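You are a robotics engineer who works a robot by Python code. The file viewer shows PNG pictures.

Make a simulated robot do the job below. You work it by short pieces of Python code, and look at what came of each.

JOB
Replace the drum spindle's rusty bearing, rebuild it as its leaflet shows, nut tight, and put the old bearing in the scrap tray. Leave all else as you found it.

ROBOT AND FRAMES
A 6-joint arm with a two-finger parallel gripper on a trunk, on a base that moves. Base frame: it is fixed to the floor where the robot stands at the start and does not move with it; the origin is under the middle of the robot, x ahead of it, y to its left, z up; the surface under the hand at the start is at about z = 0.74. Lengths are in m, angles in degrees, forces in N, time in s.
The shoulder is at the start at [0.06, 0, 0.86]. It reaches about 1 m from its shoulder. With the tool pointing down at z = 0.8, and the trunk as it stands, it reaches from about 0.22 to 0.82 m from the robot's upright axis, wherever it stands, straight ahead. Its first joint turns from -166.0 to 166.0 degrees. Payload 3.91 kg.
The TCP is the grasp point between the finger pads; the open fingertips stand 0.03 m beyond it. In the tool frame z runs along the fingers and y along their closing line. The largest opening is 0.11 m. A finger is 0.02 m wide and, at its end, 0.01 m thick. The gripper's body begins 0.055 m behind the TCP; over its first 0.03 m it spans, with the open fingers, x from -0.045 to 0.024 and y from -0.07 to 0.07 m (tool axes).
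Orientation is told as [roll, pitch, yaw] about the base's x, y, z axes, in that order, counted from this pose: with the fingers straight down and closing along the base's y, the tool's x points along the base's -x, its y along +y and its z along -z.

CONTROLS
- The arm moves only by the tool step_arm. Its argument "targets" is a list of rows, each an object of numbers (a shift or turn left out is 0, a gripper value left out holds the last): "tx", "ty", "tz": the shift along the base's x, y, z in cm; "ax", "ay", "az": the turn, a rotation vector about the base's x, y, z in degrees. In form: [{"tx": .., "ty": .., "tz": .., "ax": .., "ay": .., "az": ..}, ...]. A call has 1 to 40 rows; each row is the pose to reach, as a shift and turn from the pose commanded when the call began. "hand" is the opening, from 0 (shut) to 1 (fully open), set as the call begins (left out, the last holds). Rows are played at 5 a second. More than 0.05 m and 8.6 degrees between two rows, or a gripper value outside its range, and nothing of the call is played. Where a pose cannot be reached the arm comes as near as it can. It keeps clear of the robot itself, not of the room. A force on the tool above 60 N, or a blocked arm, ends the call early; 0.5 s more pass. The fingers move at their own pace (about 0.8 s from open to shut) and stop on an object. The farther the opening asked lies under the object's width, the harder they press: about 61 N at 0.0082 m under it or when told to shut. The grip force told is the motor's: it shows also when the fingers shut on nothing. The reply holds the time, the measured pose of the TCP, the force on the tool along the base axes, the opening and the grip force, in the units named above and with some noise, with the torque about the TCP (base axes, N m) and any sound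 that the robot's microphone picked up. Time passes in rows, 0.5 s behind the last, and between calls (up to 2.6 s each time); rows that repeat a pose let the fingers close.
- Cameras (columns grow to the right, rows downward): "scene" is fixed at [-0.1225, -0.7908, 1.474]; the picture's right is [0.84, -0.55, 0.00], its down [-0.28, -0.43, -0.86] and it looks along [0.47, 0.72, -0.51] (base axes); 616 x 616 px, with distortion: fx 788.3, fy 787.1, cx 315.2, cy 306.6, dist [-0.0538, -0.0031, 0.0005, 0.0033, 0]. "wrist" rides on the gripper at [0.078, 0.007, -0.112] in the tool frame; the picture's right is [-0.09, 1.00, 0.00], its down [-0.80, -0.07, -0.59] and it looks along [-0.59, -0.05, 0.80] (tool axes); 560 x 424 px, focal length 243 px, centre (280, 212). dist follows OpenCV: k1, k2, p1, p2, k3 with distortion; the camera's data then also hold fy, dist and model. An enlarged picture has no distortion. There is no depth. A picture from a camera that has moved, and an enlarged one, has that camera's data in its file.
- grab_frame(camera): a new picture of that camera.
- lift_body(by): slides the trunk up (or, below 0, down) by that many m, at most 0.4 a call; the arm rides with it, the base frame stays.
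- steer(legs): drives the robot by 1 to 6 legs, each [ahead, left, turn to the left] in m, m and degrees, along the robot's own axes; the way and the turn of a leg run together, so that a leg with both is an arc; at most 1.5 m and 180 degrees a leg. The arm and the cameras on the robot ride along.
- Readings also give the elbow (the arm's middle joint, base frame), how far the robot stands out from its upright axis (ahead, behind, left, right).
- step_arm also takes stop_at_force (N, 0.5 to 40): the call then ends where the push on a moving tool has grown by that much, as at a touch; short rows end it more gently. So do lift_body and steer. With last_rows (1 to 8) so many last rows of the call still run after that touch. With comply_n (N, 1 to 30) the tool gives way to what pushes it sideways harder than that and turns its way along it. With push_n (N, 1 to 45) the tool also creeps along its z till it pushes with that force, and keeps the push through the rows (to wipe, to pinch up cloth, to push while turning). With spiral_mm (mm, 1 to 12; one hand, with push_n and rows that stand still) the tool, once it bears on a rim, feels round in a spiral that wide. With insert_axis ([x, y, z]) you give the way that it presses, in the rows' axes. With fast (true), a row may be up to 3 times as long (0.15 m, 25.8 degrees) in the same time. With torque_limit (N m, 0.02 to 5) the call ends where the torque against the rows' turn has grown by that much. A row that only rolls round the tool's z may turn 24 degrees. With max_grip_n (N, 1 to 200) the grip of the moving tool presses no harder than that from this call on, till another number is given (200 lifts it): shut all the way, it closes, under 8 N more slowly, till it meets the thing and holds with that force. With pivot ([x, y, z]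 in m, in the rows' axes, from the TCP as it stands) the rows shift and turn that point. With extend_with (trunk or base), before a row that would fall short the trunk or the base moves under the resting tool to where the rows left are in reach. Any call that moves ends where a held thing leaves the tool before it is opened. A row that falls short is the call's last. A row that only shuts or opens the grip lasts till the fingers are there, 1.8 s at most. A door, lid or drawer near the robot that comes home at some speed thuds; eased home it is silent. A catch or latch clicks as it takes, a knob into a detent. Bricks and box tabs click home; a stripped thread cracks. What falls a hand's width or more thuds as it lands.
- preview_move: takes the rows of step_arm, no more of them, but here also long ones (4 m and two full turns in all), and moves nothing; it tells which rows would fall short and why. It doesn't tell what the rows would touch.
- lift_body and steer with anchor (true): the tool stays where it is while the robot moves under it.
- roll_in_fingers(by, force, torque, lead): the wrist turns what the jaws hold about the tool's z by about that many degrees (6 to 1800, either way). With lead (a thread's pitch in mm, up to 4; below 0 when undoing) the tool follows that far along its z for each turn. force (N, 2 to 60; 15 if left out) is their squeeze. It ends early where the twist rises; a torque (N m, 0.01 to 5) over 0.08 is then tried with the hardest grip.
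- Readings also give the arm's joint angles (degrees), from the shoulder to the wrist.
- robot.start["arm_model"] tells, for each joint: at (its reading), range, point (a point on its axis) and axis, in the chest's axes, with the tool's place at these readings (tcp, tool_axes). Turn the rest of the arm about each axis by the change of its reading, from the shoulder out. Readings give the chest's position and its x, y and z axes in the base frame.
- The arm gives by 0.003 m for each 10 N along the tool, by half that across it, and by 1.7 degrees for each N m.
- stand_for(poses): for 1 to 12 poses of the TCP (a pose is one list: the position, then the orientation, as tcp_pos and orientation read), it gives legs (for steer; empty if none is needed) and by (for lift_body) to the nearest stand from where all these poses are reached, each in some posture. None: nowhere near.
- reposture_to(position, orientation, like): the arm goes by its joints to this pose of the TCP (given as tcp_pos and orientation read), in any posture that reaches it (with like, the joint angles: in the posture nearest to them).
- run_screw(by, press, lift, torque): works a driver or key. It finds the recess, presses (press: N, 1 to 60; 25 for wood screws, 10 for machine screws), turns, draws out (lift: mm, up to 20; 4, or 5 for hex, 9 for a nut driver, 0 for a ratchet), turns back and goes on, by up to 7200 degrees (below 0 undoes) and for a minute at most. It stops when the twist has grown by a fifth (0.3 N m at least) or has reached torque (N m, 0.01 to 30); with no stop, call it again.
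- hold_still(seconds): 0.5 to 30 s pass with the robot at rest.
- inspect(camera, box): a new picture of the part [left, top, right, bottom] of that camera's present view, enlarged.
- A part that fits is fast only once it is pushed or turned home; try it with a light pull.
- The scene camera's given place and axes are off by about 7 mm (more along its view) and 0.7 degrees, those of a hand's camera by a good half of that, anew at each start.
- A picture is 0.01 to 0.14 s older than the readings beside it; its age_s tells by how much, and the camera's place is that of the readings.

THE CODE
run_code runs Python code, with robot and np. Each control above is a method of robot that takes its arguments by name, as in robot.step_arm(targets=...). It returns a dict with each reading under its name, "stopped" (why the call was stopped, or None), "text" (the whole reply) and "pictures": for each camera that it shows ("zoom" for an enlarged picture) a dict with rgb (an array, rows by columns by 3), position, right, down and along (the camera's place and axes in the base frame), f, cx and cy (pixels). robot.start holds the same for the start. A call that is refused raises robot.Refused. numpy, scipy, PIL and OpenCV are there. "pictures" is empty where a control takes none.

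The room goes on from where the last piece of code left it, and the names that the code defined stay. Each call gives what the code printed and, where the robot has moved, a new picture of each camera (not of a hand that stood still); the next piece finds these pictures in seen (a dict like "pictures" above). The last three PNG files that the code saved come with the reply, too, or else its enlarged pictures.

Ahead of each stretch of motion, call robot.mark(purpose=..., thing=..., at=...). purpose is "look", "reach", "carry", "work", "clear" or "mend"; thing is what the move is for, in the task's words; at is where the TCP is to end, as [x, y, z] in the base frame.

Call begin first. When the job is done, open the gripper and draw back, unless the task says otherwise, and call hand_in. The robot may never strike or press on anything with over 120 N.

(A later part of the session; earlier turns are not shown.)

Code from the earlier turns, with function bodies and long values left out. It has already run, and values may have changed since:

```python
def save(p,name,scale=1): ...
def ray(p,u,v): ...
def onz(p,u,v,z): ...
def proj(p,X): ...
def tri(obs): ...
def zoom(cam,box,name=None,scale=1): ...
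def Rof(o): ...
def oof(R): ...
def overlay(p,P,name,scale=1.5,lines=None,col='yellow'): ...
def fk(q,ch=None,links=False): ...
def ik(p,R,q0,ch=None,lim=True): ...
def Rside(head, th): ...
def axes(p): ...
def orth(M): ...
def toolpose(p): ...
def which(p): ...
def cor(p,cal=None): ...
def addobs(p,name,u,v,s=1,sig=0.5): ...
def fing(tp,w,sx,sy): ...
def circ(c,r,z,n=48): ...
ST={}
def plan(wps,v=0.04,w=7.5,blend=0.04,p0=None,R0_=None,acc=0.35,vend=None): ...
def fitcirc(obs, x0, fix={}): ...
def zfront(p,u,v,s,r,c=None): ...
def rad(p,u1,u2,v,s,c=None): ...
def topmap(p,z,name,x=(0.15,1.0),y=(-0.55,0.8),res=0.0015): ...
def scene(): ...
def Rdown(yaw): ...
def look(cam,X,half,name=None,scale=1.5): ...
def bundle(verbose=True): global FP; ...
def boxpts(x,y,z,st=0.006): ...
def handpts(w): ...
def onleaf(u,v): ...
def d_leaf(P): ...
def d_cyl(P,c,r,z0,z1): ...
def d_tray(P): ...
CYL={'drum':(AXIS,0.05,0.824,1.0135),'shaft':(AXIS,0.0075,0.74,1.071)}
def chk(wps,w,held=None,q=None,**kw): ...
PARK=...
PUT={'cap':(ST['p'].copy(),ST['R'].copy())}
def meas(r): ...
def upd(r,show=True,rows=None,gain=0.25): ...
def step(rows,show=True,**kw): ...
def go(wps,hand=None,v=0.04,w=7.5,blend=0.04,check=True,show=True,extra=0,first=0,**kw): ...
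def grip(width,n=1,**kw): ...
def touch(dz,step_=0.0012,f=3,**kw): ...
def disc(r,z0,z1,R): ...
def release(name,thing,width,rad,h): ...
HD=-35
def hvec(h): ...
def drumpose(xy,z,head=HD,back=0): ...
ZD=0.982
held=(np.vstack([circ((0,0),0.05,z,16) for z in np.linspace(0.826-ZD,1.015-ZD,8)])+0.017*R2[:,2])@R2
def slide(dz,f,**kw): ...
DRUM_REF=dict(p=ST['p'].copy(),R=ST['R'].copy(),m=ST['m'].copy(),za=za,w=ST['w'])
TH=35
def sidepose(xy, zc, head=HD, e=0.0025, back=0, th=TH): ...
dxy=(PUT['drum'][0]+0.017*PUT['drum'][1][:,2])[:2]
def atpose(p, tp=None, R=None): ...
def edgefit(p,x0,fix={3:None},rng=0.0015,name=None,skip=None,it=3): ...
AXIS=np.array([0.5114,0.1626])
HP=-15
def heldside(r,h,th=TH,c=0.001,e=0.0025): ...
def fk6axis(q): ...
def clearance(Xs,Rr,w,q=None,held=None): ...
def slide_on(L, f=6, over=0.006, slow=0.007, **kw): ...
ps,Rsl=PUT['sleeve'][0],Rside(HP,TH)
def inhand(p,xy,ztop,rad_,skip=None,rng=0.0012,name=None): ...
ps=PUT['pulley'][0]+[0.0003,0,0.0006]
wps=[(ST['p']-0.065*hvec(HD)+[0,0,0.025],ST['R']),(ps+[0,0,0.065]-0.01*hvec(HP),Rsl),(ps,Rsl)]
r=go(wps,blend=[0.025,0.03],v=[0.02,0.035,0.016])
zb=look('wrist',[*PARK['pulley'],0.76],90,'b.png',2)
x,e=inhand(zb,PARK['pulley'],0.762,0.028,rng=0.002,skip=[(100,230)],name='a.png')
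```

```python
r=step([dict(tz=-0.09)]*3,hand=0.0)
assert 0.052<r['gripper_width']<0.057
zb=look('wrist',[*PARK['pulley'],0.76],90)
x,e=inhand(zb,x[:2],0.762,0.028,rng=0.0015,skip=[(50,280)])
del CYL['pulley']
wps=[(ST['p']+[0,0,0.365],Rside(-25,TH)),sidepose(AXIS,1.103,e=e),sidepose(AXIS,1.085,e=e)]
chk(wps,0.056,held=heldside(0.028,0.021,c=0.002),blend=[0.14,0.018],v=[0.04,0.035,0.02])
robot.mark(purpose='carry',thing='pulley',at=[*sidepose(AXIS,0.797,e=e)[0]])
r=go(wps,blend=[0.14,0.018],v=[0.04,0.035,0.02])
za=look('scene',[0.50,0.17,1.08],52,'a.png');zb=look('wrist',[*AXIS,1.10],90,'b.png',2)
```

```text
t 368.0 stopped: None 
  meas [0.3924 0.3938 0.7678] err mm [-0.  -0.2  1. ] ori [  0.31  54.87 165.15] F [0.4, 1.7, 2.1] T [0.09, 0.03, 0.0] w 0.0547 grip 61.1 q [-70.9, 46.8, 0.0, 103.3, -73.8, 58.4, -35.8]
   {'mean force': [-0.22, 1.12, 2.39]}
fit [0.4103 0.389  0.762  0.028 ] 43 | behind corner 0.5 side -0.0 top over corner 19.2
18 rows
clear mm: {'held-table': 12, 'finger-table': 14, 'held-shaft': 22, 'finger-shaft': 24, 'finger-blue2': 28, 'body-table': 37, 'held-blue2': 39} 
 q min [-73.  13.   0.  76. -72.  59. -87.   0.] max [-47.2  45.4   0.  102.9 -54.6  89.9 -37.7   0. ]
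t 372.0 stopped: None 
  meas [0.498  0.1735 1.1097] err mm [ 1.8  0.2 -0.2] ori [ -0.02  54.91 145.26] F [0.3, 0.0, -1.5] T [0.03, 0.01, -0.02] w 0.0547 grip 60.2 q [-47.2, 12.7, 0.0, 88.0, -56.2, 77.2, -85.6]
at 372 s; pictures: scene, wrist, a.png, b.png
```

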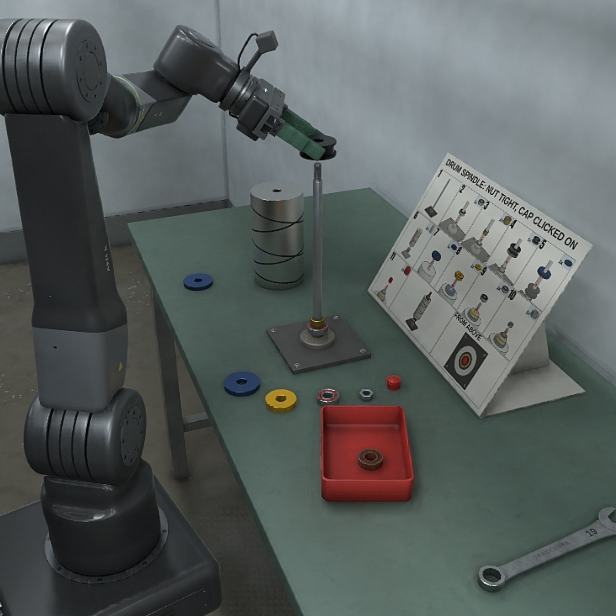

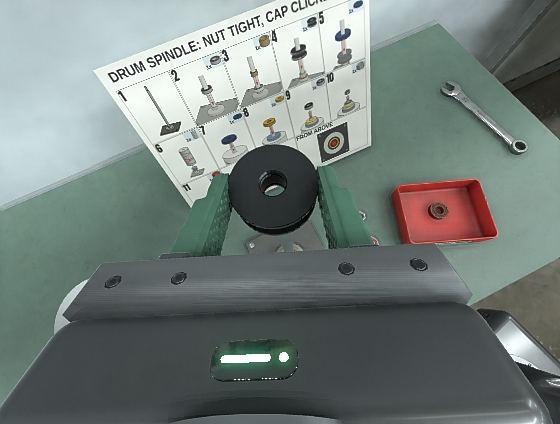

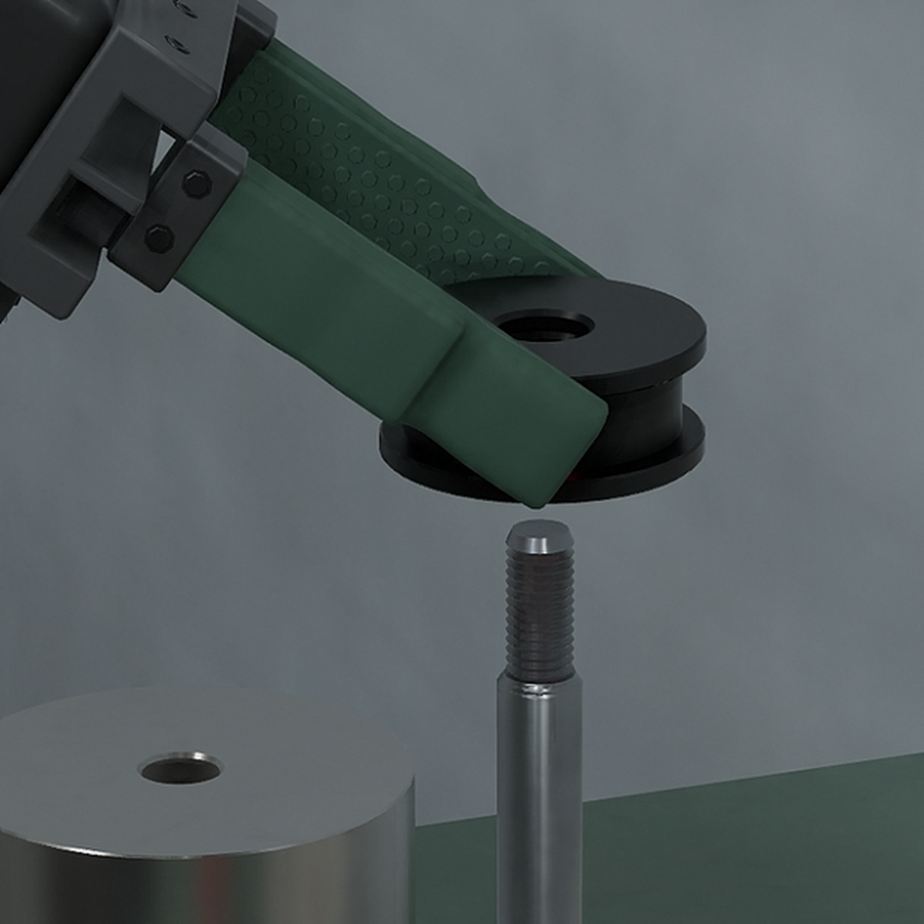

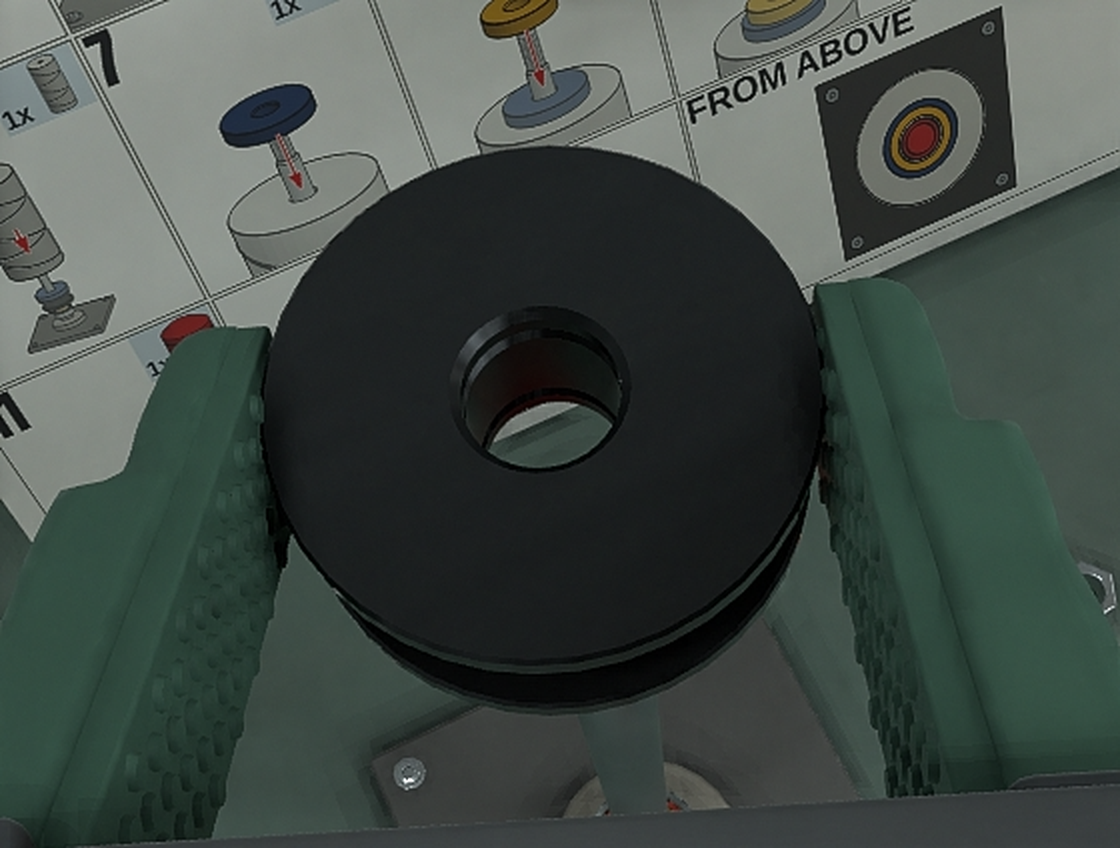

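```python
def slide_on(L,f=6,over=0.006,slow=0.007,off=(0,0),**kw):
    z=[0.2,0.5,0.9,1.3];end=(L-slow)*100;n=max(1,int(np.ceil((end-1.3)/1.5)));z+=list(np.linspace(1.3,end,n+1)[1:])
    m=int(np.ceil((slow+over)/0.0014));z+=list(np.linspace(end,(L+over)*100,m+1)[1:])
    rows=[dict(tz=-float(a),tx=float(off[0]*100*min(1,a/0.5)),ty=float(off[1]*100*min(1,a/0.5))) for a in z]
    r=robot.step_arm(targets=rows,stop_at_force=f,**kw)
    if r['stopped'] and "row's line" in r['stopped']:
        ST['cp']=ST['cp']+[off[0],off[1],0];rows=[dict(tz=x['tz']) for x in rows]
    return upd(r,True,rows)
r=slide_on(ST['m'][2]-0.8215,off=(-0.0008,-0.0003))
za=look('scene',[0.50,0.17,0.80],52,'a.png')
```

```text
t 385.7 stopped: stopped in row 30: the force on the tool changed by as much as was asked; the commanded pose now lies on the row's line, as far along as the tool got 
  meas [0.4961 0.1727 0.8226] err mm [ 0.2 -0.3  0. ] ori [  0.05  55.   145.35] F [-0.8, 0.5, -1.0] T [0.0, 0.01, -0.01] w 0.0547 grip 61.2 q [-43.8, 34.7, 0.0, 114.4, -79.1, 54.8, -37.9]
at 386 s; pictures: scene, wrist, a.png
```

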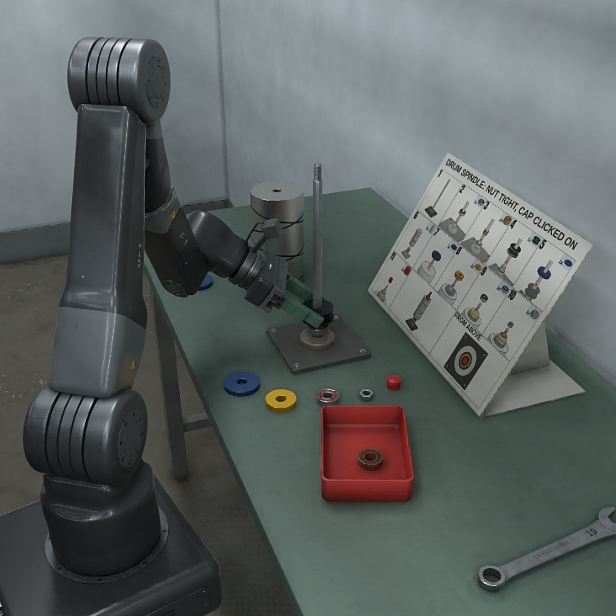

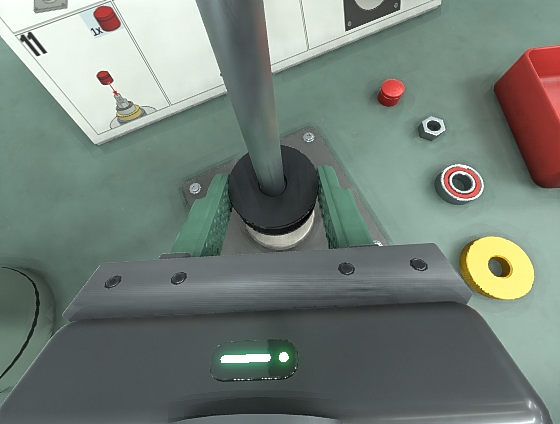

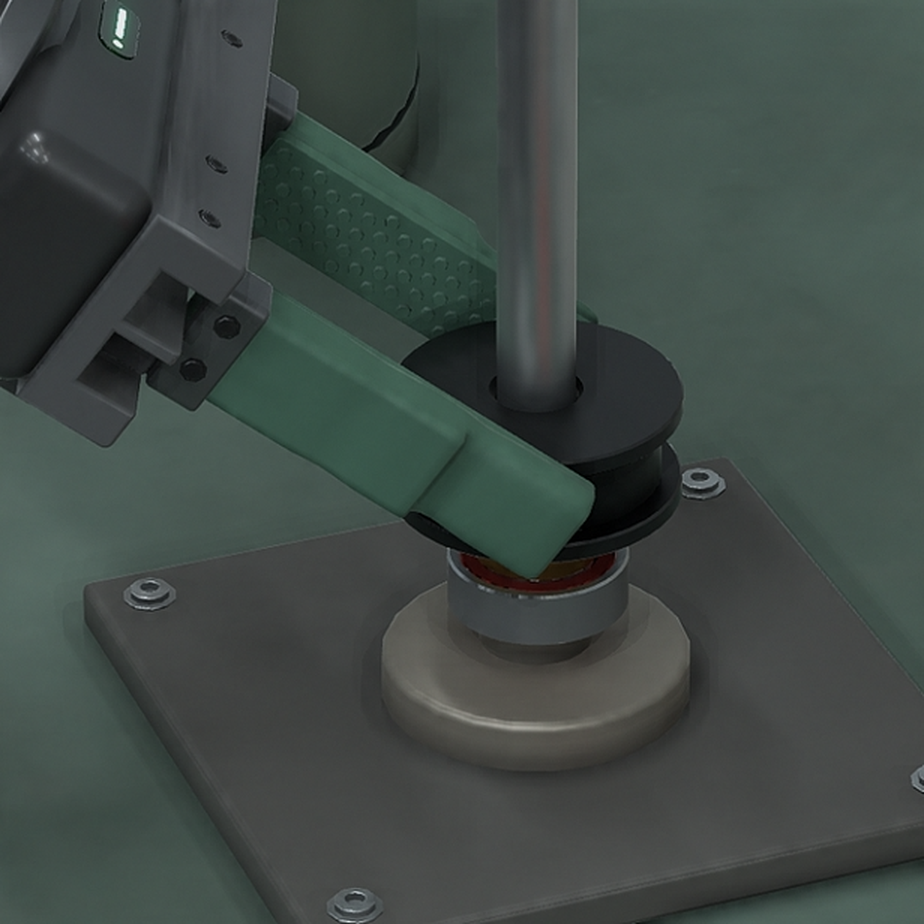

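```python
robot.mark(purpose='clear',thing='pulley',at=[*ST['p']])
r=grip(0.072)
CYL['stack']=(AXIS,0.028,0.74,0.817)
ps=PUT['blue2'][0]+[0.0,0,-0.0002]
wps=[(ST['p']-0.075*hvec(HD)+[0,0,0.012],ST['R']),(ps+[0,0,0.055]-0.02*hvec(HP),Rsl),(ps,Rsl)]
chk(wps,0.072,blend=[0.025,0.03],v=[0.02,0.04,0.016])
robot.mark(purpose='reach',thing='lower blue disc',at=[*ps])
r=go(wps,blend=[0.025,0.03],v=[0.02,0.04,0.016])
zb=look('wrist',[*PARK['blue2'],0.75],90,'b.png',2);zlow=look('scene',[*AXIS,0.80],52,'c.png')
x,e=inhand(zb,PARK['blue2'],0.750,0.029,rng=0.002,skip=[(100,230)])
```

```text
t 386.5 stopped: None 
  meas [0.4963 0.1729 0.8216] err mm [ 0.4 -0.  -1. ] ori [  0.07  54.75 145.36] F [-0.4, -0.4, 0.0] T [0.01, -0.01, 0.02] w 0.0717 grip 0.2 q [-43.8, 34.8, 0.0, 114.4, -79.1, 54.8, -37.8]
   {'mean force': [-0.04, -0.14, 0.14]}
16 rows
clear mm: {'finger-table': 2, 'finger-blue2': 7, 'finger-stack': 8, 'body-table': 25, 'finger-shaft': 28, 'finger-boss': 41} 
 q min [-73.  33.   0.  84. -77.  56. -52.   0.] max [-45.8  54.5   0.  115.  -63.6  66.1 -38.    0. ]
t 390.3 stopped: None 
  meas [0.4237 0.4856 0.7676] err mm [-0.1  1.3  0.5] ori [  0.47  55.06 165.21] F [0.1, 0.4, 0.8] T [0.0, -0.03, 0.02] w 0.0717 grip 0.1 q [-71.7, 54.5, 0.0, 84.7, -67.5, 62.5, -47.5]
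fit [0.4407 0.4806 0.75   0.0284] 77 | behind corner 1.5 side 0.3 top over corner 7.4
at 390 s; pictures: scene, wrist, b.png, c.png
```

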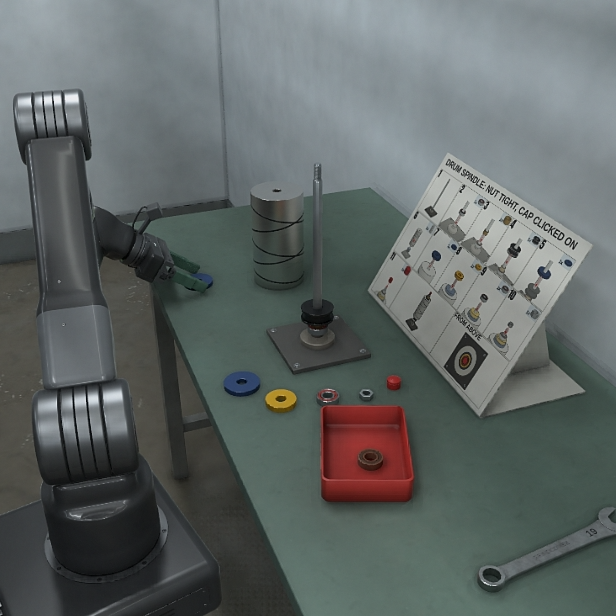

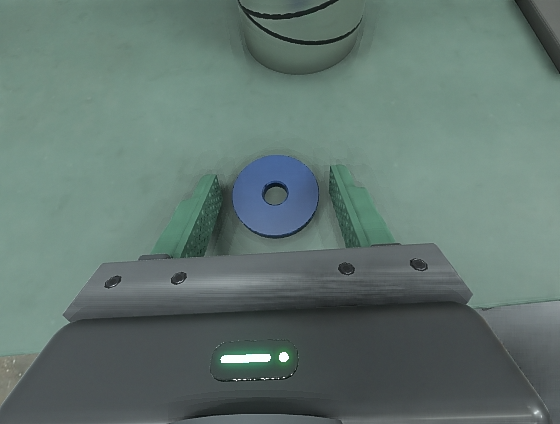

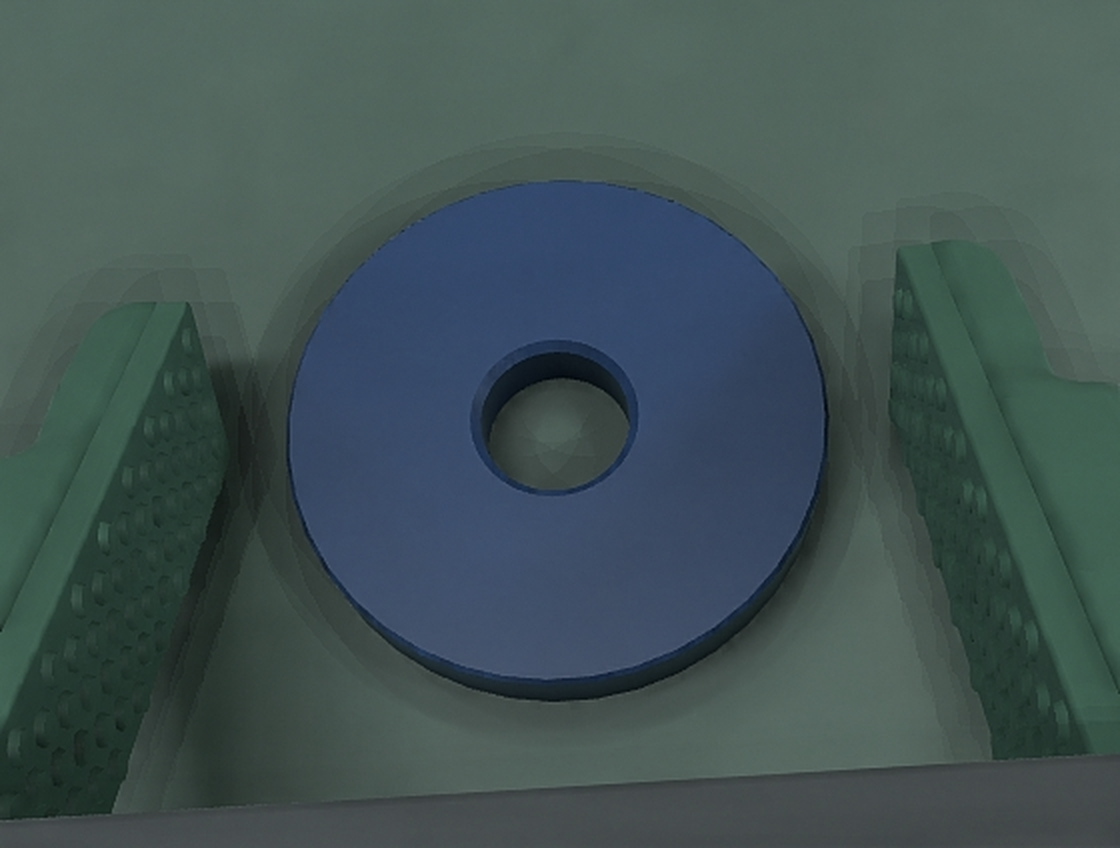

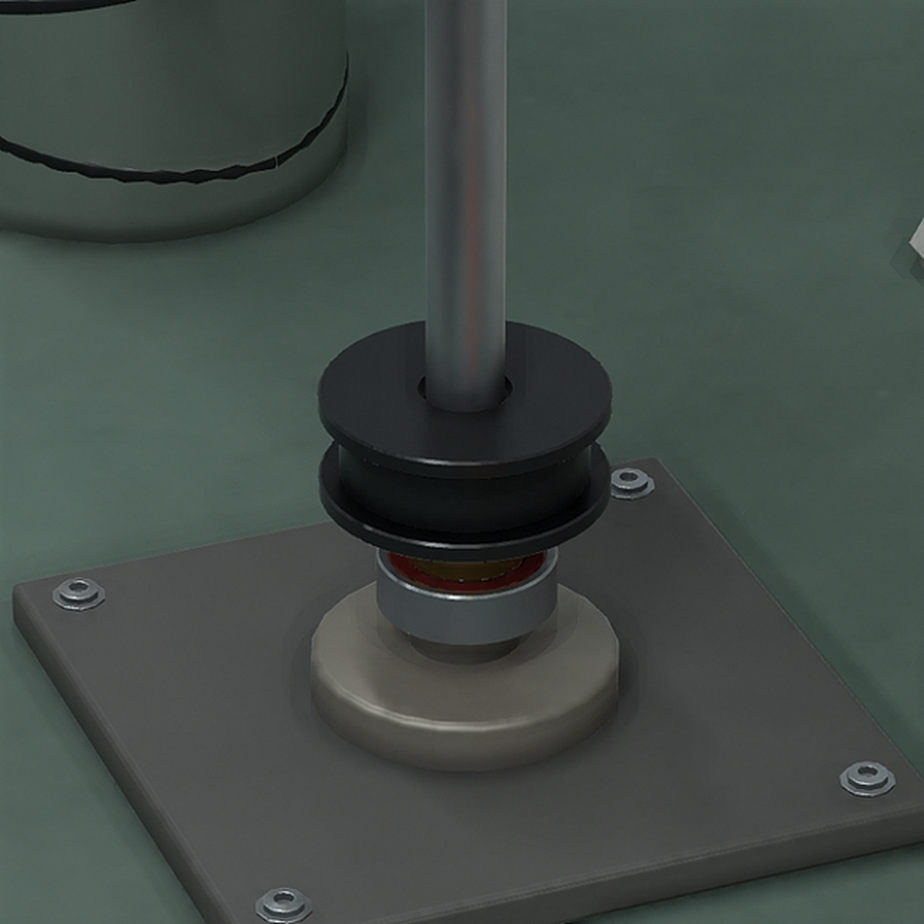

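```python
r=grip(0.0)
assert 0.053<r['gripper_width']<0.059
zb=look('wrist',[*PARK['blue2'],0.75],90)
x,e=inhand(zb,x[:2],0.750,0.0285,rng=0.0015,skip=[(60,270)])
e=float(np.clip(e,0.0012,0.0028))
del CYL['blue2']
wps=[(ST['p']+[0,0,0.365],Rside(-22,TH)),sidepose(AXIS,1.103,e=e),sidepose(AXIS,1.085,e=e)]
chk(wps,0.058,held=heldside(0.029,0.009,c=0.002),blend=[0.16,0.018],v=[0.04,0.035,0.02])
robot.mark(purpose='carry',thing='lower blue disc',at=[*sidepose(AXIS,0.818,e=e)[0]])
r=go(wps,blend=[0.16,0.018],v=[0.04,0.035,0.02])
za=look('scene',[0.50,0.17,1.08],52,'a.png');zb=look('wrist',[*AXIS,1.09],90,'b.png',2)
```

```text
t 391.7 stopped: None 
  meas [0.4231 0.4856 0.768 ] err mm [-0.7  1.   0.8] ori [ -0.35  55.35 164.61] F [0.6, 0.6, 2.5] T [0.03, -0.04, 0.0] w 0.0553 grip 59.8 q [-71.8, 54.5, 0.0, 84.7, -67.8, 62.5, -47.0]
   {'mean force': [0.2, 0.38, 1.3]}
fit [0.4401 0.4806 0.75   0.0287] 49 | behind corner 1.6 side 0.5 top over corner 6.9
20 rows
clear mm: {'held-table': 12, 'finger-table': 14, 'held-shaft': 23, 'finger-shaft': 25, 'body-table': 37} 
 q min [-73.  13.   0.  63. -67.  63. -87.   0.] max [-47.1  53.4   0.   87.8 -54.9  90.  -49.1   0. ]
t 396.3 stopped: None 
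  meas [0.4978 0.1722 1.1101] err mm [ 0.8 -0.5  0.1] ori [  0.01  55.06 145.32] F [0.5, 1.7, -0.2] T [0.01, 0.0, 0.04] w 0.0553 grip 59.7 q [-47.0, 12.6, 0.0, 88.3, -56.4, 77.0, -85.6]
at 396 s; pictures: scene, wrist, a.png, b.png
```

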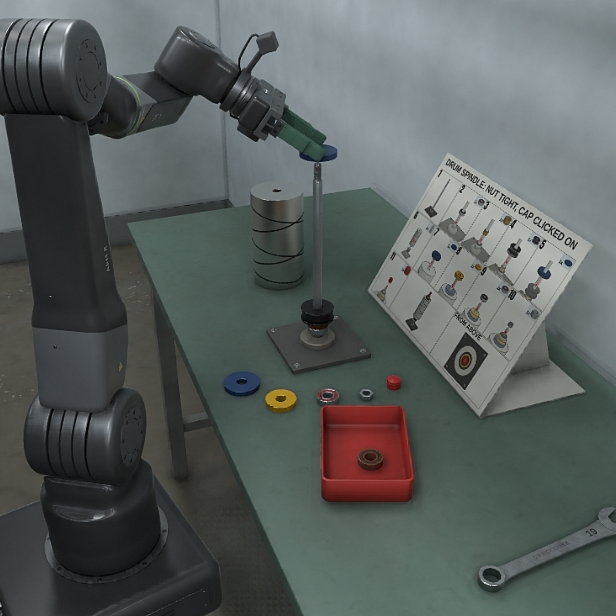

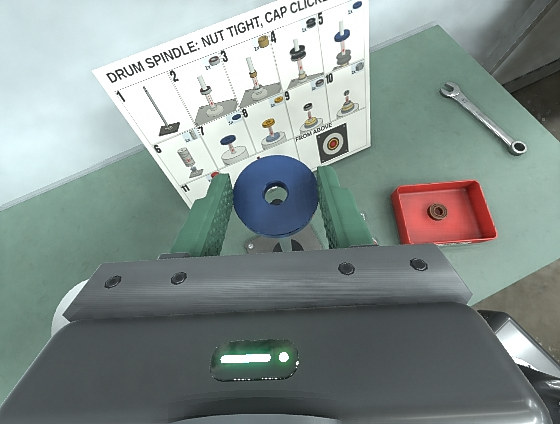

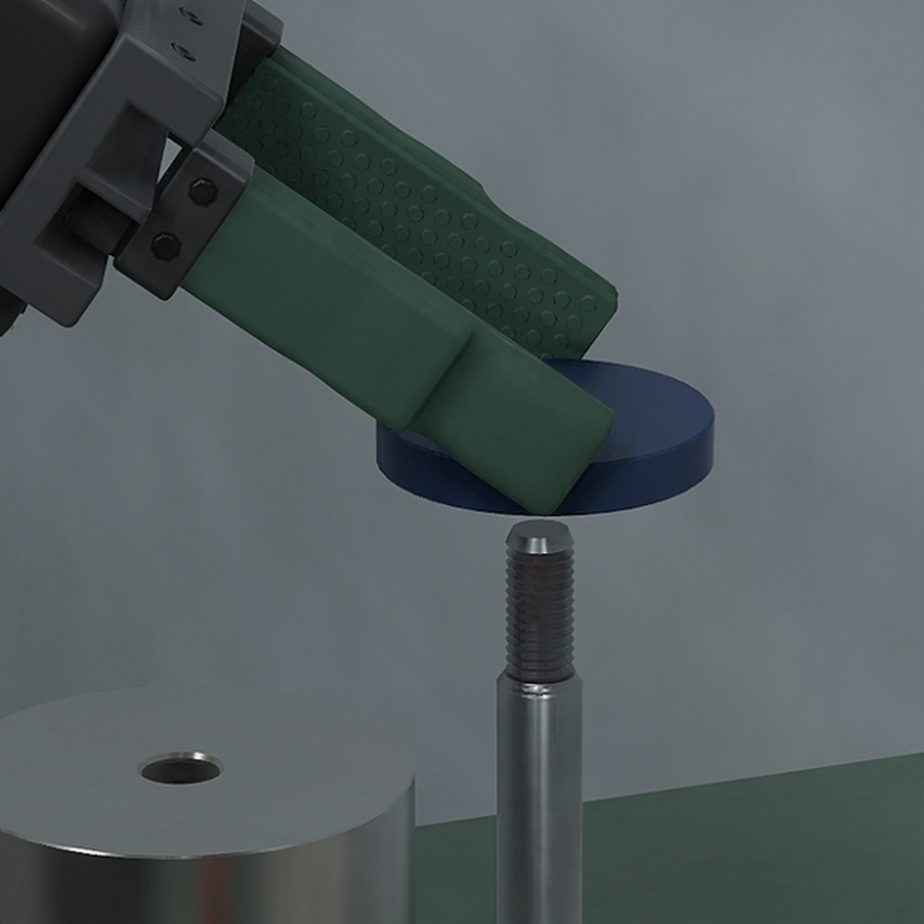

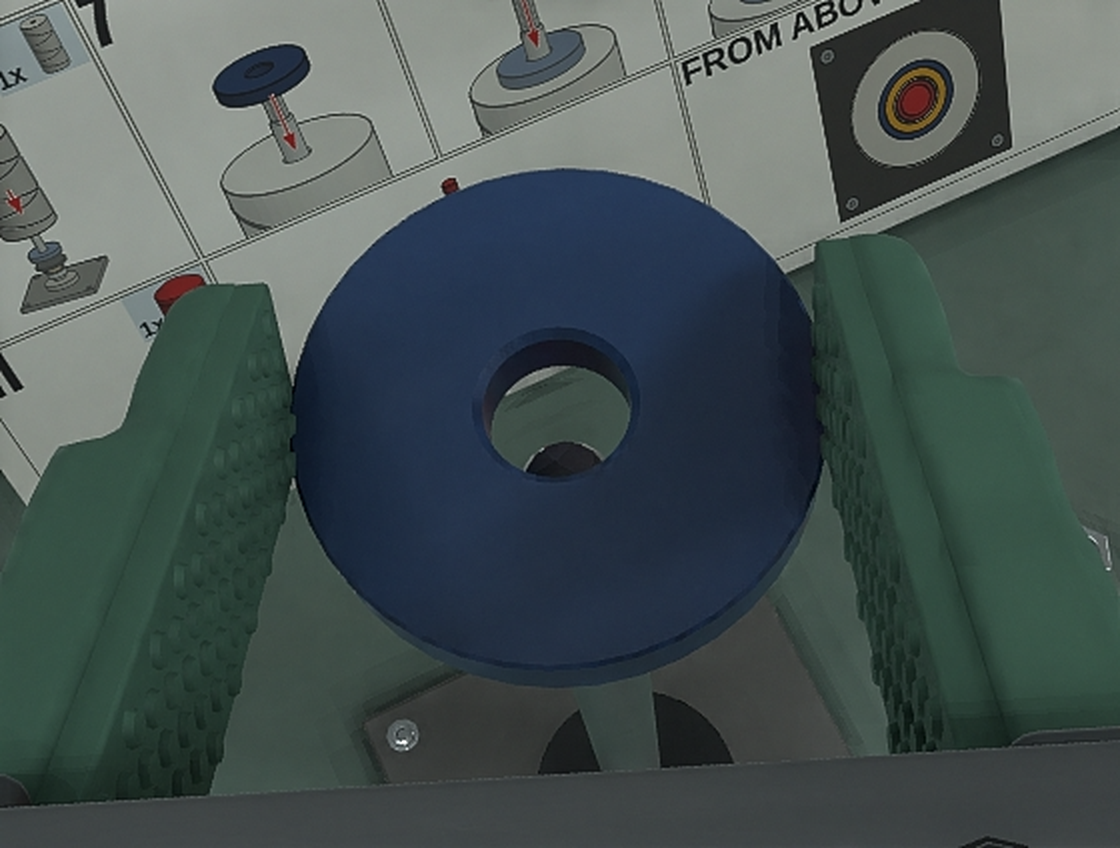

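```python
r=slide_on(ST['m'][2]-0.8438,off=(-0.0004,0.0009))
za=look('scene',[0.50,0.17,0.82],52,'a.png')
```

```text
t 409.0 stopped: stopped in row 29: the force on the tool changed by as much as was asked; the commanded pose now lies on the row's line, as far along as the tool got 
  meas [0.4969 0.1725 0.8456] err mm [ 0.1 -0.9  0. ] ori [ -0.17  55.08 145.2 ] F [0.4, 0.3, 2.3] T [-0.02, -0.09, 0.03] w 0.0553 grip 60.1 q [-44.2, 32.1, 0.0, 113.5, -76.6, 56.0, -42.0]
at 409 s; pictures: scene, wrist, a.png
```

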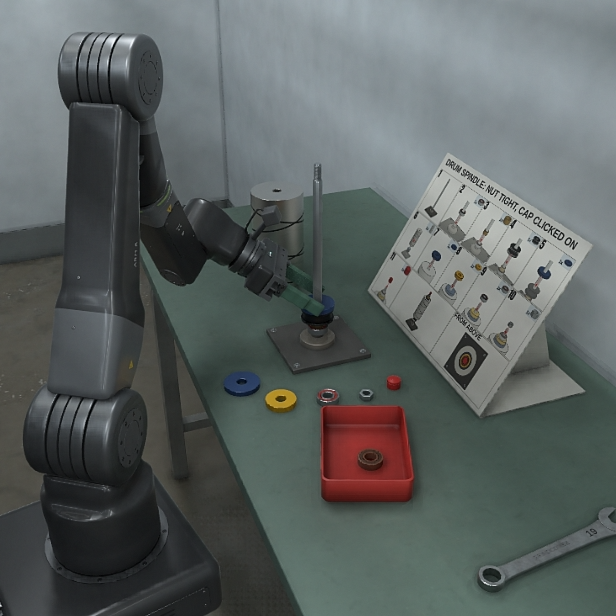

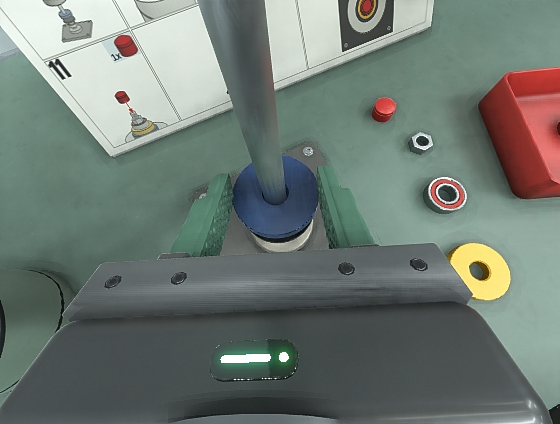

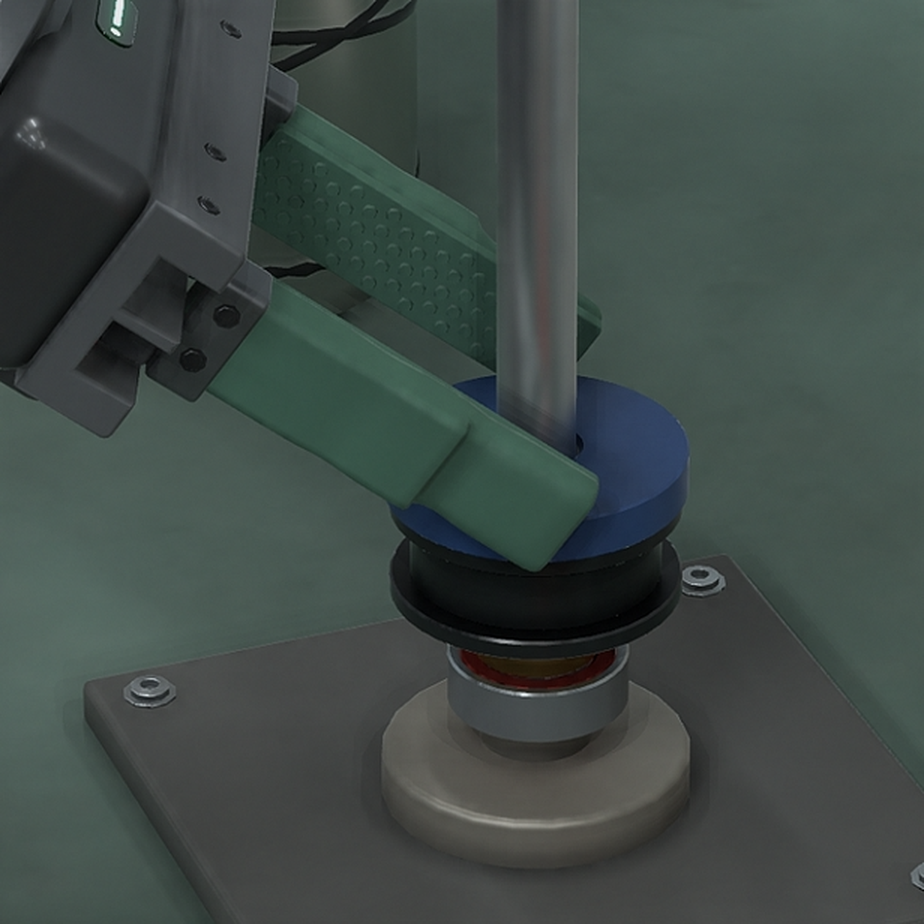

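```python
robot.mark(purpose='clear',thing='lower blue disc',at=[*ST['p']])
r=grip(0.11)
CYL['stack']=(AXIS,0.029,0.74,0.826)
pd,Rd=PUT['drum'][0],Rside(-12,30)
wps=[(ST['p']-0.08*hvec(HD)+[0,0,0.02],ST['R']),(pd-0.125*hvec(-12),Rd),(pd-0.06*hvec(-12),Rd)]
chk(wps,0.11,blend=[0.03,0.035],v=[0.022,0.04,0.02])
robot.mark(purpose='reach',thing='drum',at=[*pd])
r=go(wps,blend=[0.03,0.035],v=[0.022,0.04,0.02])
zb=look('wrist',[*dxy,0.93],130,'b.png',2);zlow=look('scene',[*AXIS,0.80],52,'c.png')
x,n=edgefit(atpose(zb,ST['m']),[*dxy,0.9295,0.05],rng=0.003,name='a.png');print(x,n,dxy)
```

```text
t 410.0 stopped: None 
  meas [0.4962 0.1733 0.8437] err mm [-0.6  0.1 -1.9] ori [  0.2   55.36 145.54] F [-0.3, 0.1, 0.4] T [0.0, -0.01, -0.02] w 0.1099 grip 0.1 q [-44.3, 32.2, 0.0, 113.4, -76.7, 56.1, -41.9]
   {'mean force': [0.08, 0.16, 0.7]}
14 rows
clear mm: {'finger-drum': 20, 'finger-stack': 26} 
 q min [-67.  29.   0.  86. -74.  57. -62.   0.] max [-46.2  41.3   0.  113.5 -65.5  65.6 -42.7   0. ]
t 413.3 stopped: None 
  meas [0.5126 0.426  0.9038] err mm [ 0.2  0.2 -1.2] ori [  0.53  60.11 168.3 ] F [0.5, -0.1, -0.6] T [-0.01, 0.0, -0.03] w 0.1099 grip 0.1 q [-60.9, 41.3, 0.0, 86.2, -73.7, 59.7, -61.6]
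[0.5851 0.4107 0.9281 0.05  ] 98 [0.5854 0.4103]
at 413 s; pictures: scene, wrist, b.png, c.png, a.png
```

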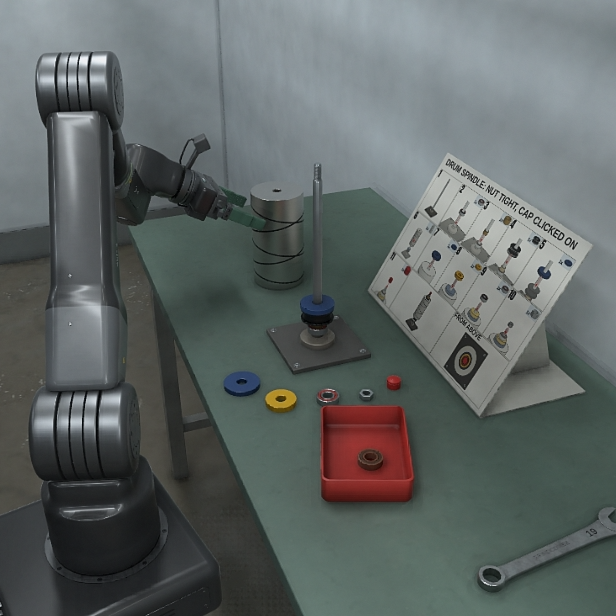

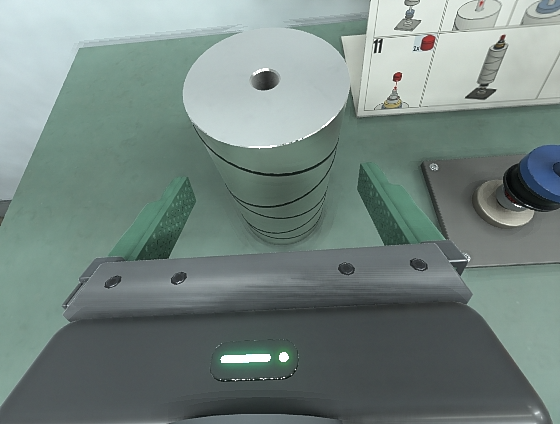

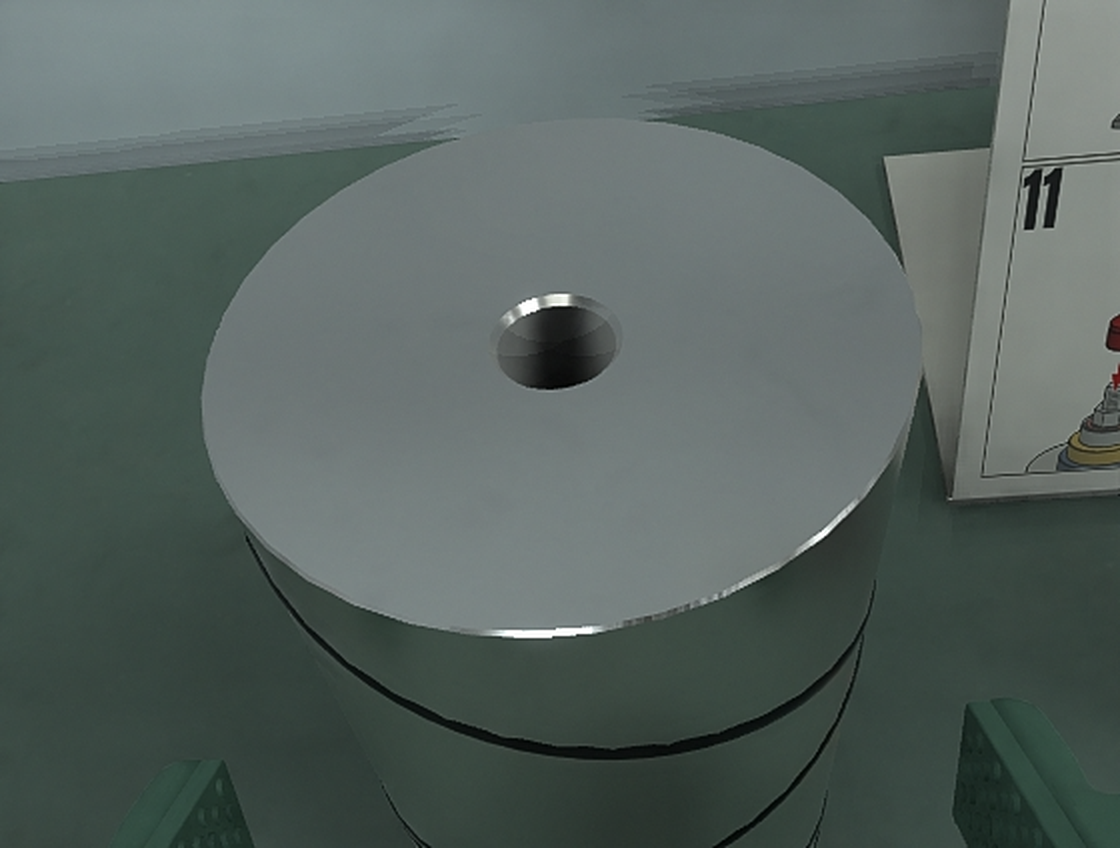

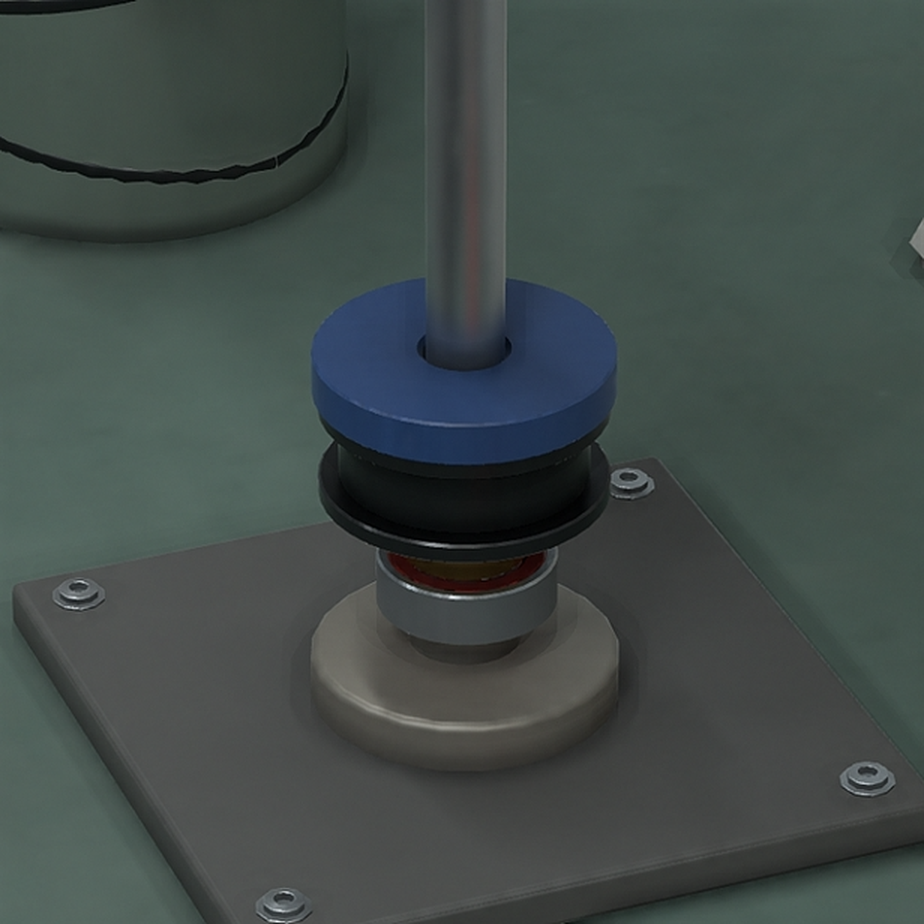

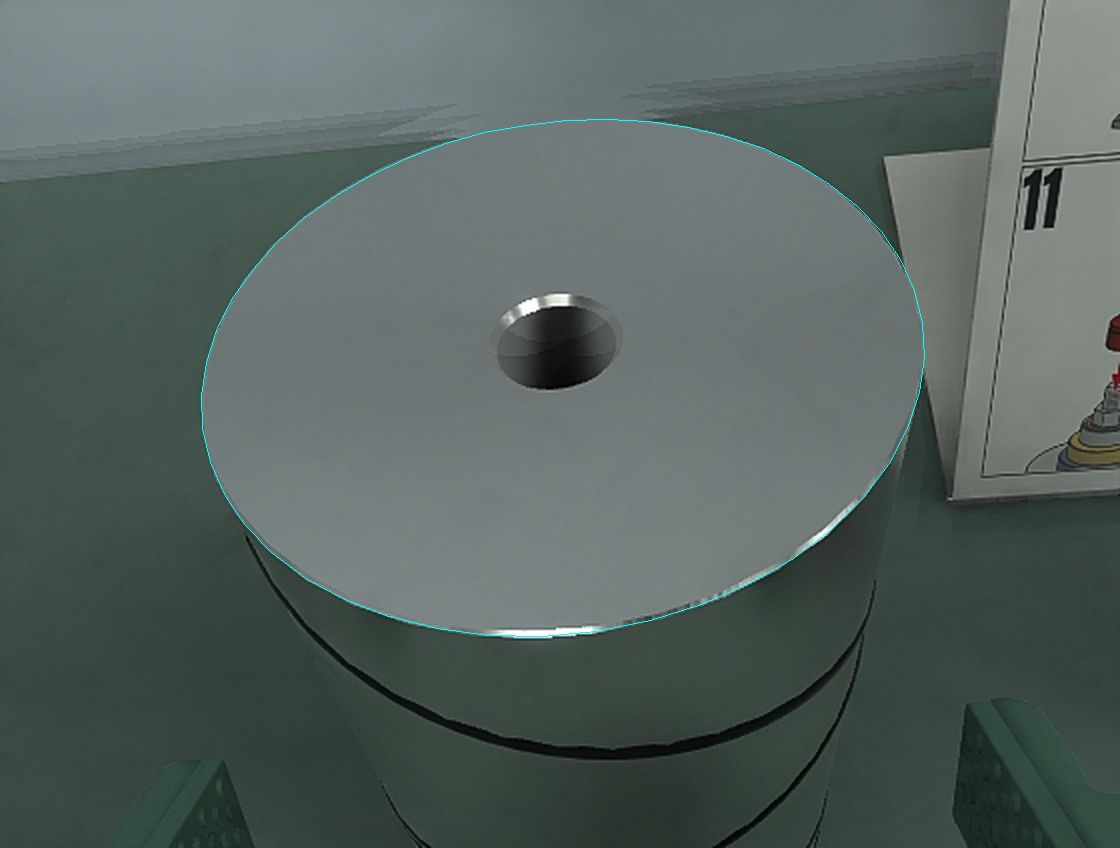

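```python
r=go([(pd,Rd)],v=0.02)
assert r['stopped'] is None and np.linalg.norm(r['wrist_force'])<4
r=grip(0.0,n=2)
assert 0.096<r['gripper_width']<0.101
Gd=(ST['m'].copy(),ST['mR'].copy())
zb=look('wrist',[*dxy,0.93],150)
x,n=edgefit(atpose(zb,ST['m']),[*dxy,0.9285,0.05],rng=0.002,skip=[(120,220)]);print(x,n,'in tool',ST['mR'].T@(x[:3]-ST['m']))
zr=DRUM_REF['w'];x2,n=edgefit(atpose(zr,DRUM_REF['m'],toolpose(zr)[1]),[*AXIS,1.278,0.05],rng=0.003,skip=[(100,200)]);print('ref',x2,n,toolpose(zr)[1].T@(x2[:3]-DRUM_REF['m']))
del CYL['drum']
robot.mark(purpose='carry',thing='drum',at=[*drumpose(AXIS,ZD)[0]])
pt=drumpose(AXIS,ZD+0.259)
wps=[(ST['p']+[0,0,0.357],Rside(-15,30)),(pt[0]+[0,0,0.014],pt[1]),pt]
chk(wps,0.1,held=held,blend=[0.11,0.013],v=[0.03,0.028,0.015])
r=go(wps,blend=[0.11,0.013],v=[0.03,0.028,0.015],w=4)
za=look('scene',[*AXIS,1.13],120,'a.png');zc=look('scene',[*AXIS,1.09],52,'b.png')
```

```text
t 415.4 stopped: None 
  meas [0.5709 0.4144 0.9039] err mm [-0.2  1.1 -1.1] ori [  0.3   59.97 168.2 ] F [0.6, 0.0, -0.3] T [0.01, 0.04, -0.05] w 0.1099 grip 0.0 q [-54.9, 43.7, 0.0, 81.7, -75.3, 55.6, -65.4]
t 416.6 stopped: None 
  meas [0.57   0.4131 0.9043] err mm [-1.  -0.5 -0.4] ori [ -0.25  60.14 167.69] F [-2.3, -0.1, -0.5] T [0.09, -0.04, 0.03] w 0.0988 grip 61.2 q [-54.9, 43.6, 0.0, 82.1, -75.6, 55.5, -64.8]
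   {'mean force': [-0.87, -0.17, -0.17]}
[0.5846 0.41   0.928  0.05  ] 83 in tool [ 0.028  -0.      0.0011]
ref [0.512  0.1636 1.2778 0.05  ] 66 [0.0272 0.     0.001 ]
22 rows
clear mm: {'held-table': 10, 'held-shaft': 27} 
 q min [ -57.   13.    0.   42.  -74.   56. -112.    0.] max [-47.6  43.1   0.   80.9 -56.1  89.1 -67.1   0. ]
t 421.5 stopped: None 
  meas [0.5007 0.1701 1.2496] err mm [ 1.4 -1.   0.1] ori [ -0.35  59.81 144.81] F [0.0, 0.3, -13.2] T [0.07, 0.14, 0.0] w 0.0988 grip 61.1 q [-47.6, 12.4, 0.0, 68.7, -59.1, 88.0, -101.2]
at 421 s; pictures: scene, wrist, a.png, b.png
```

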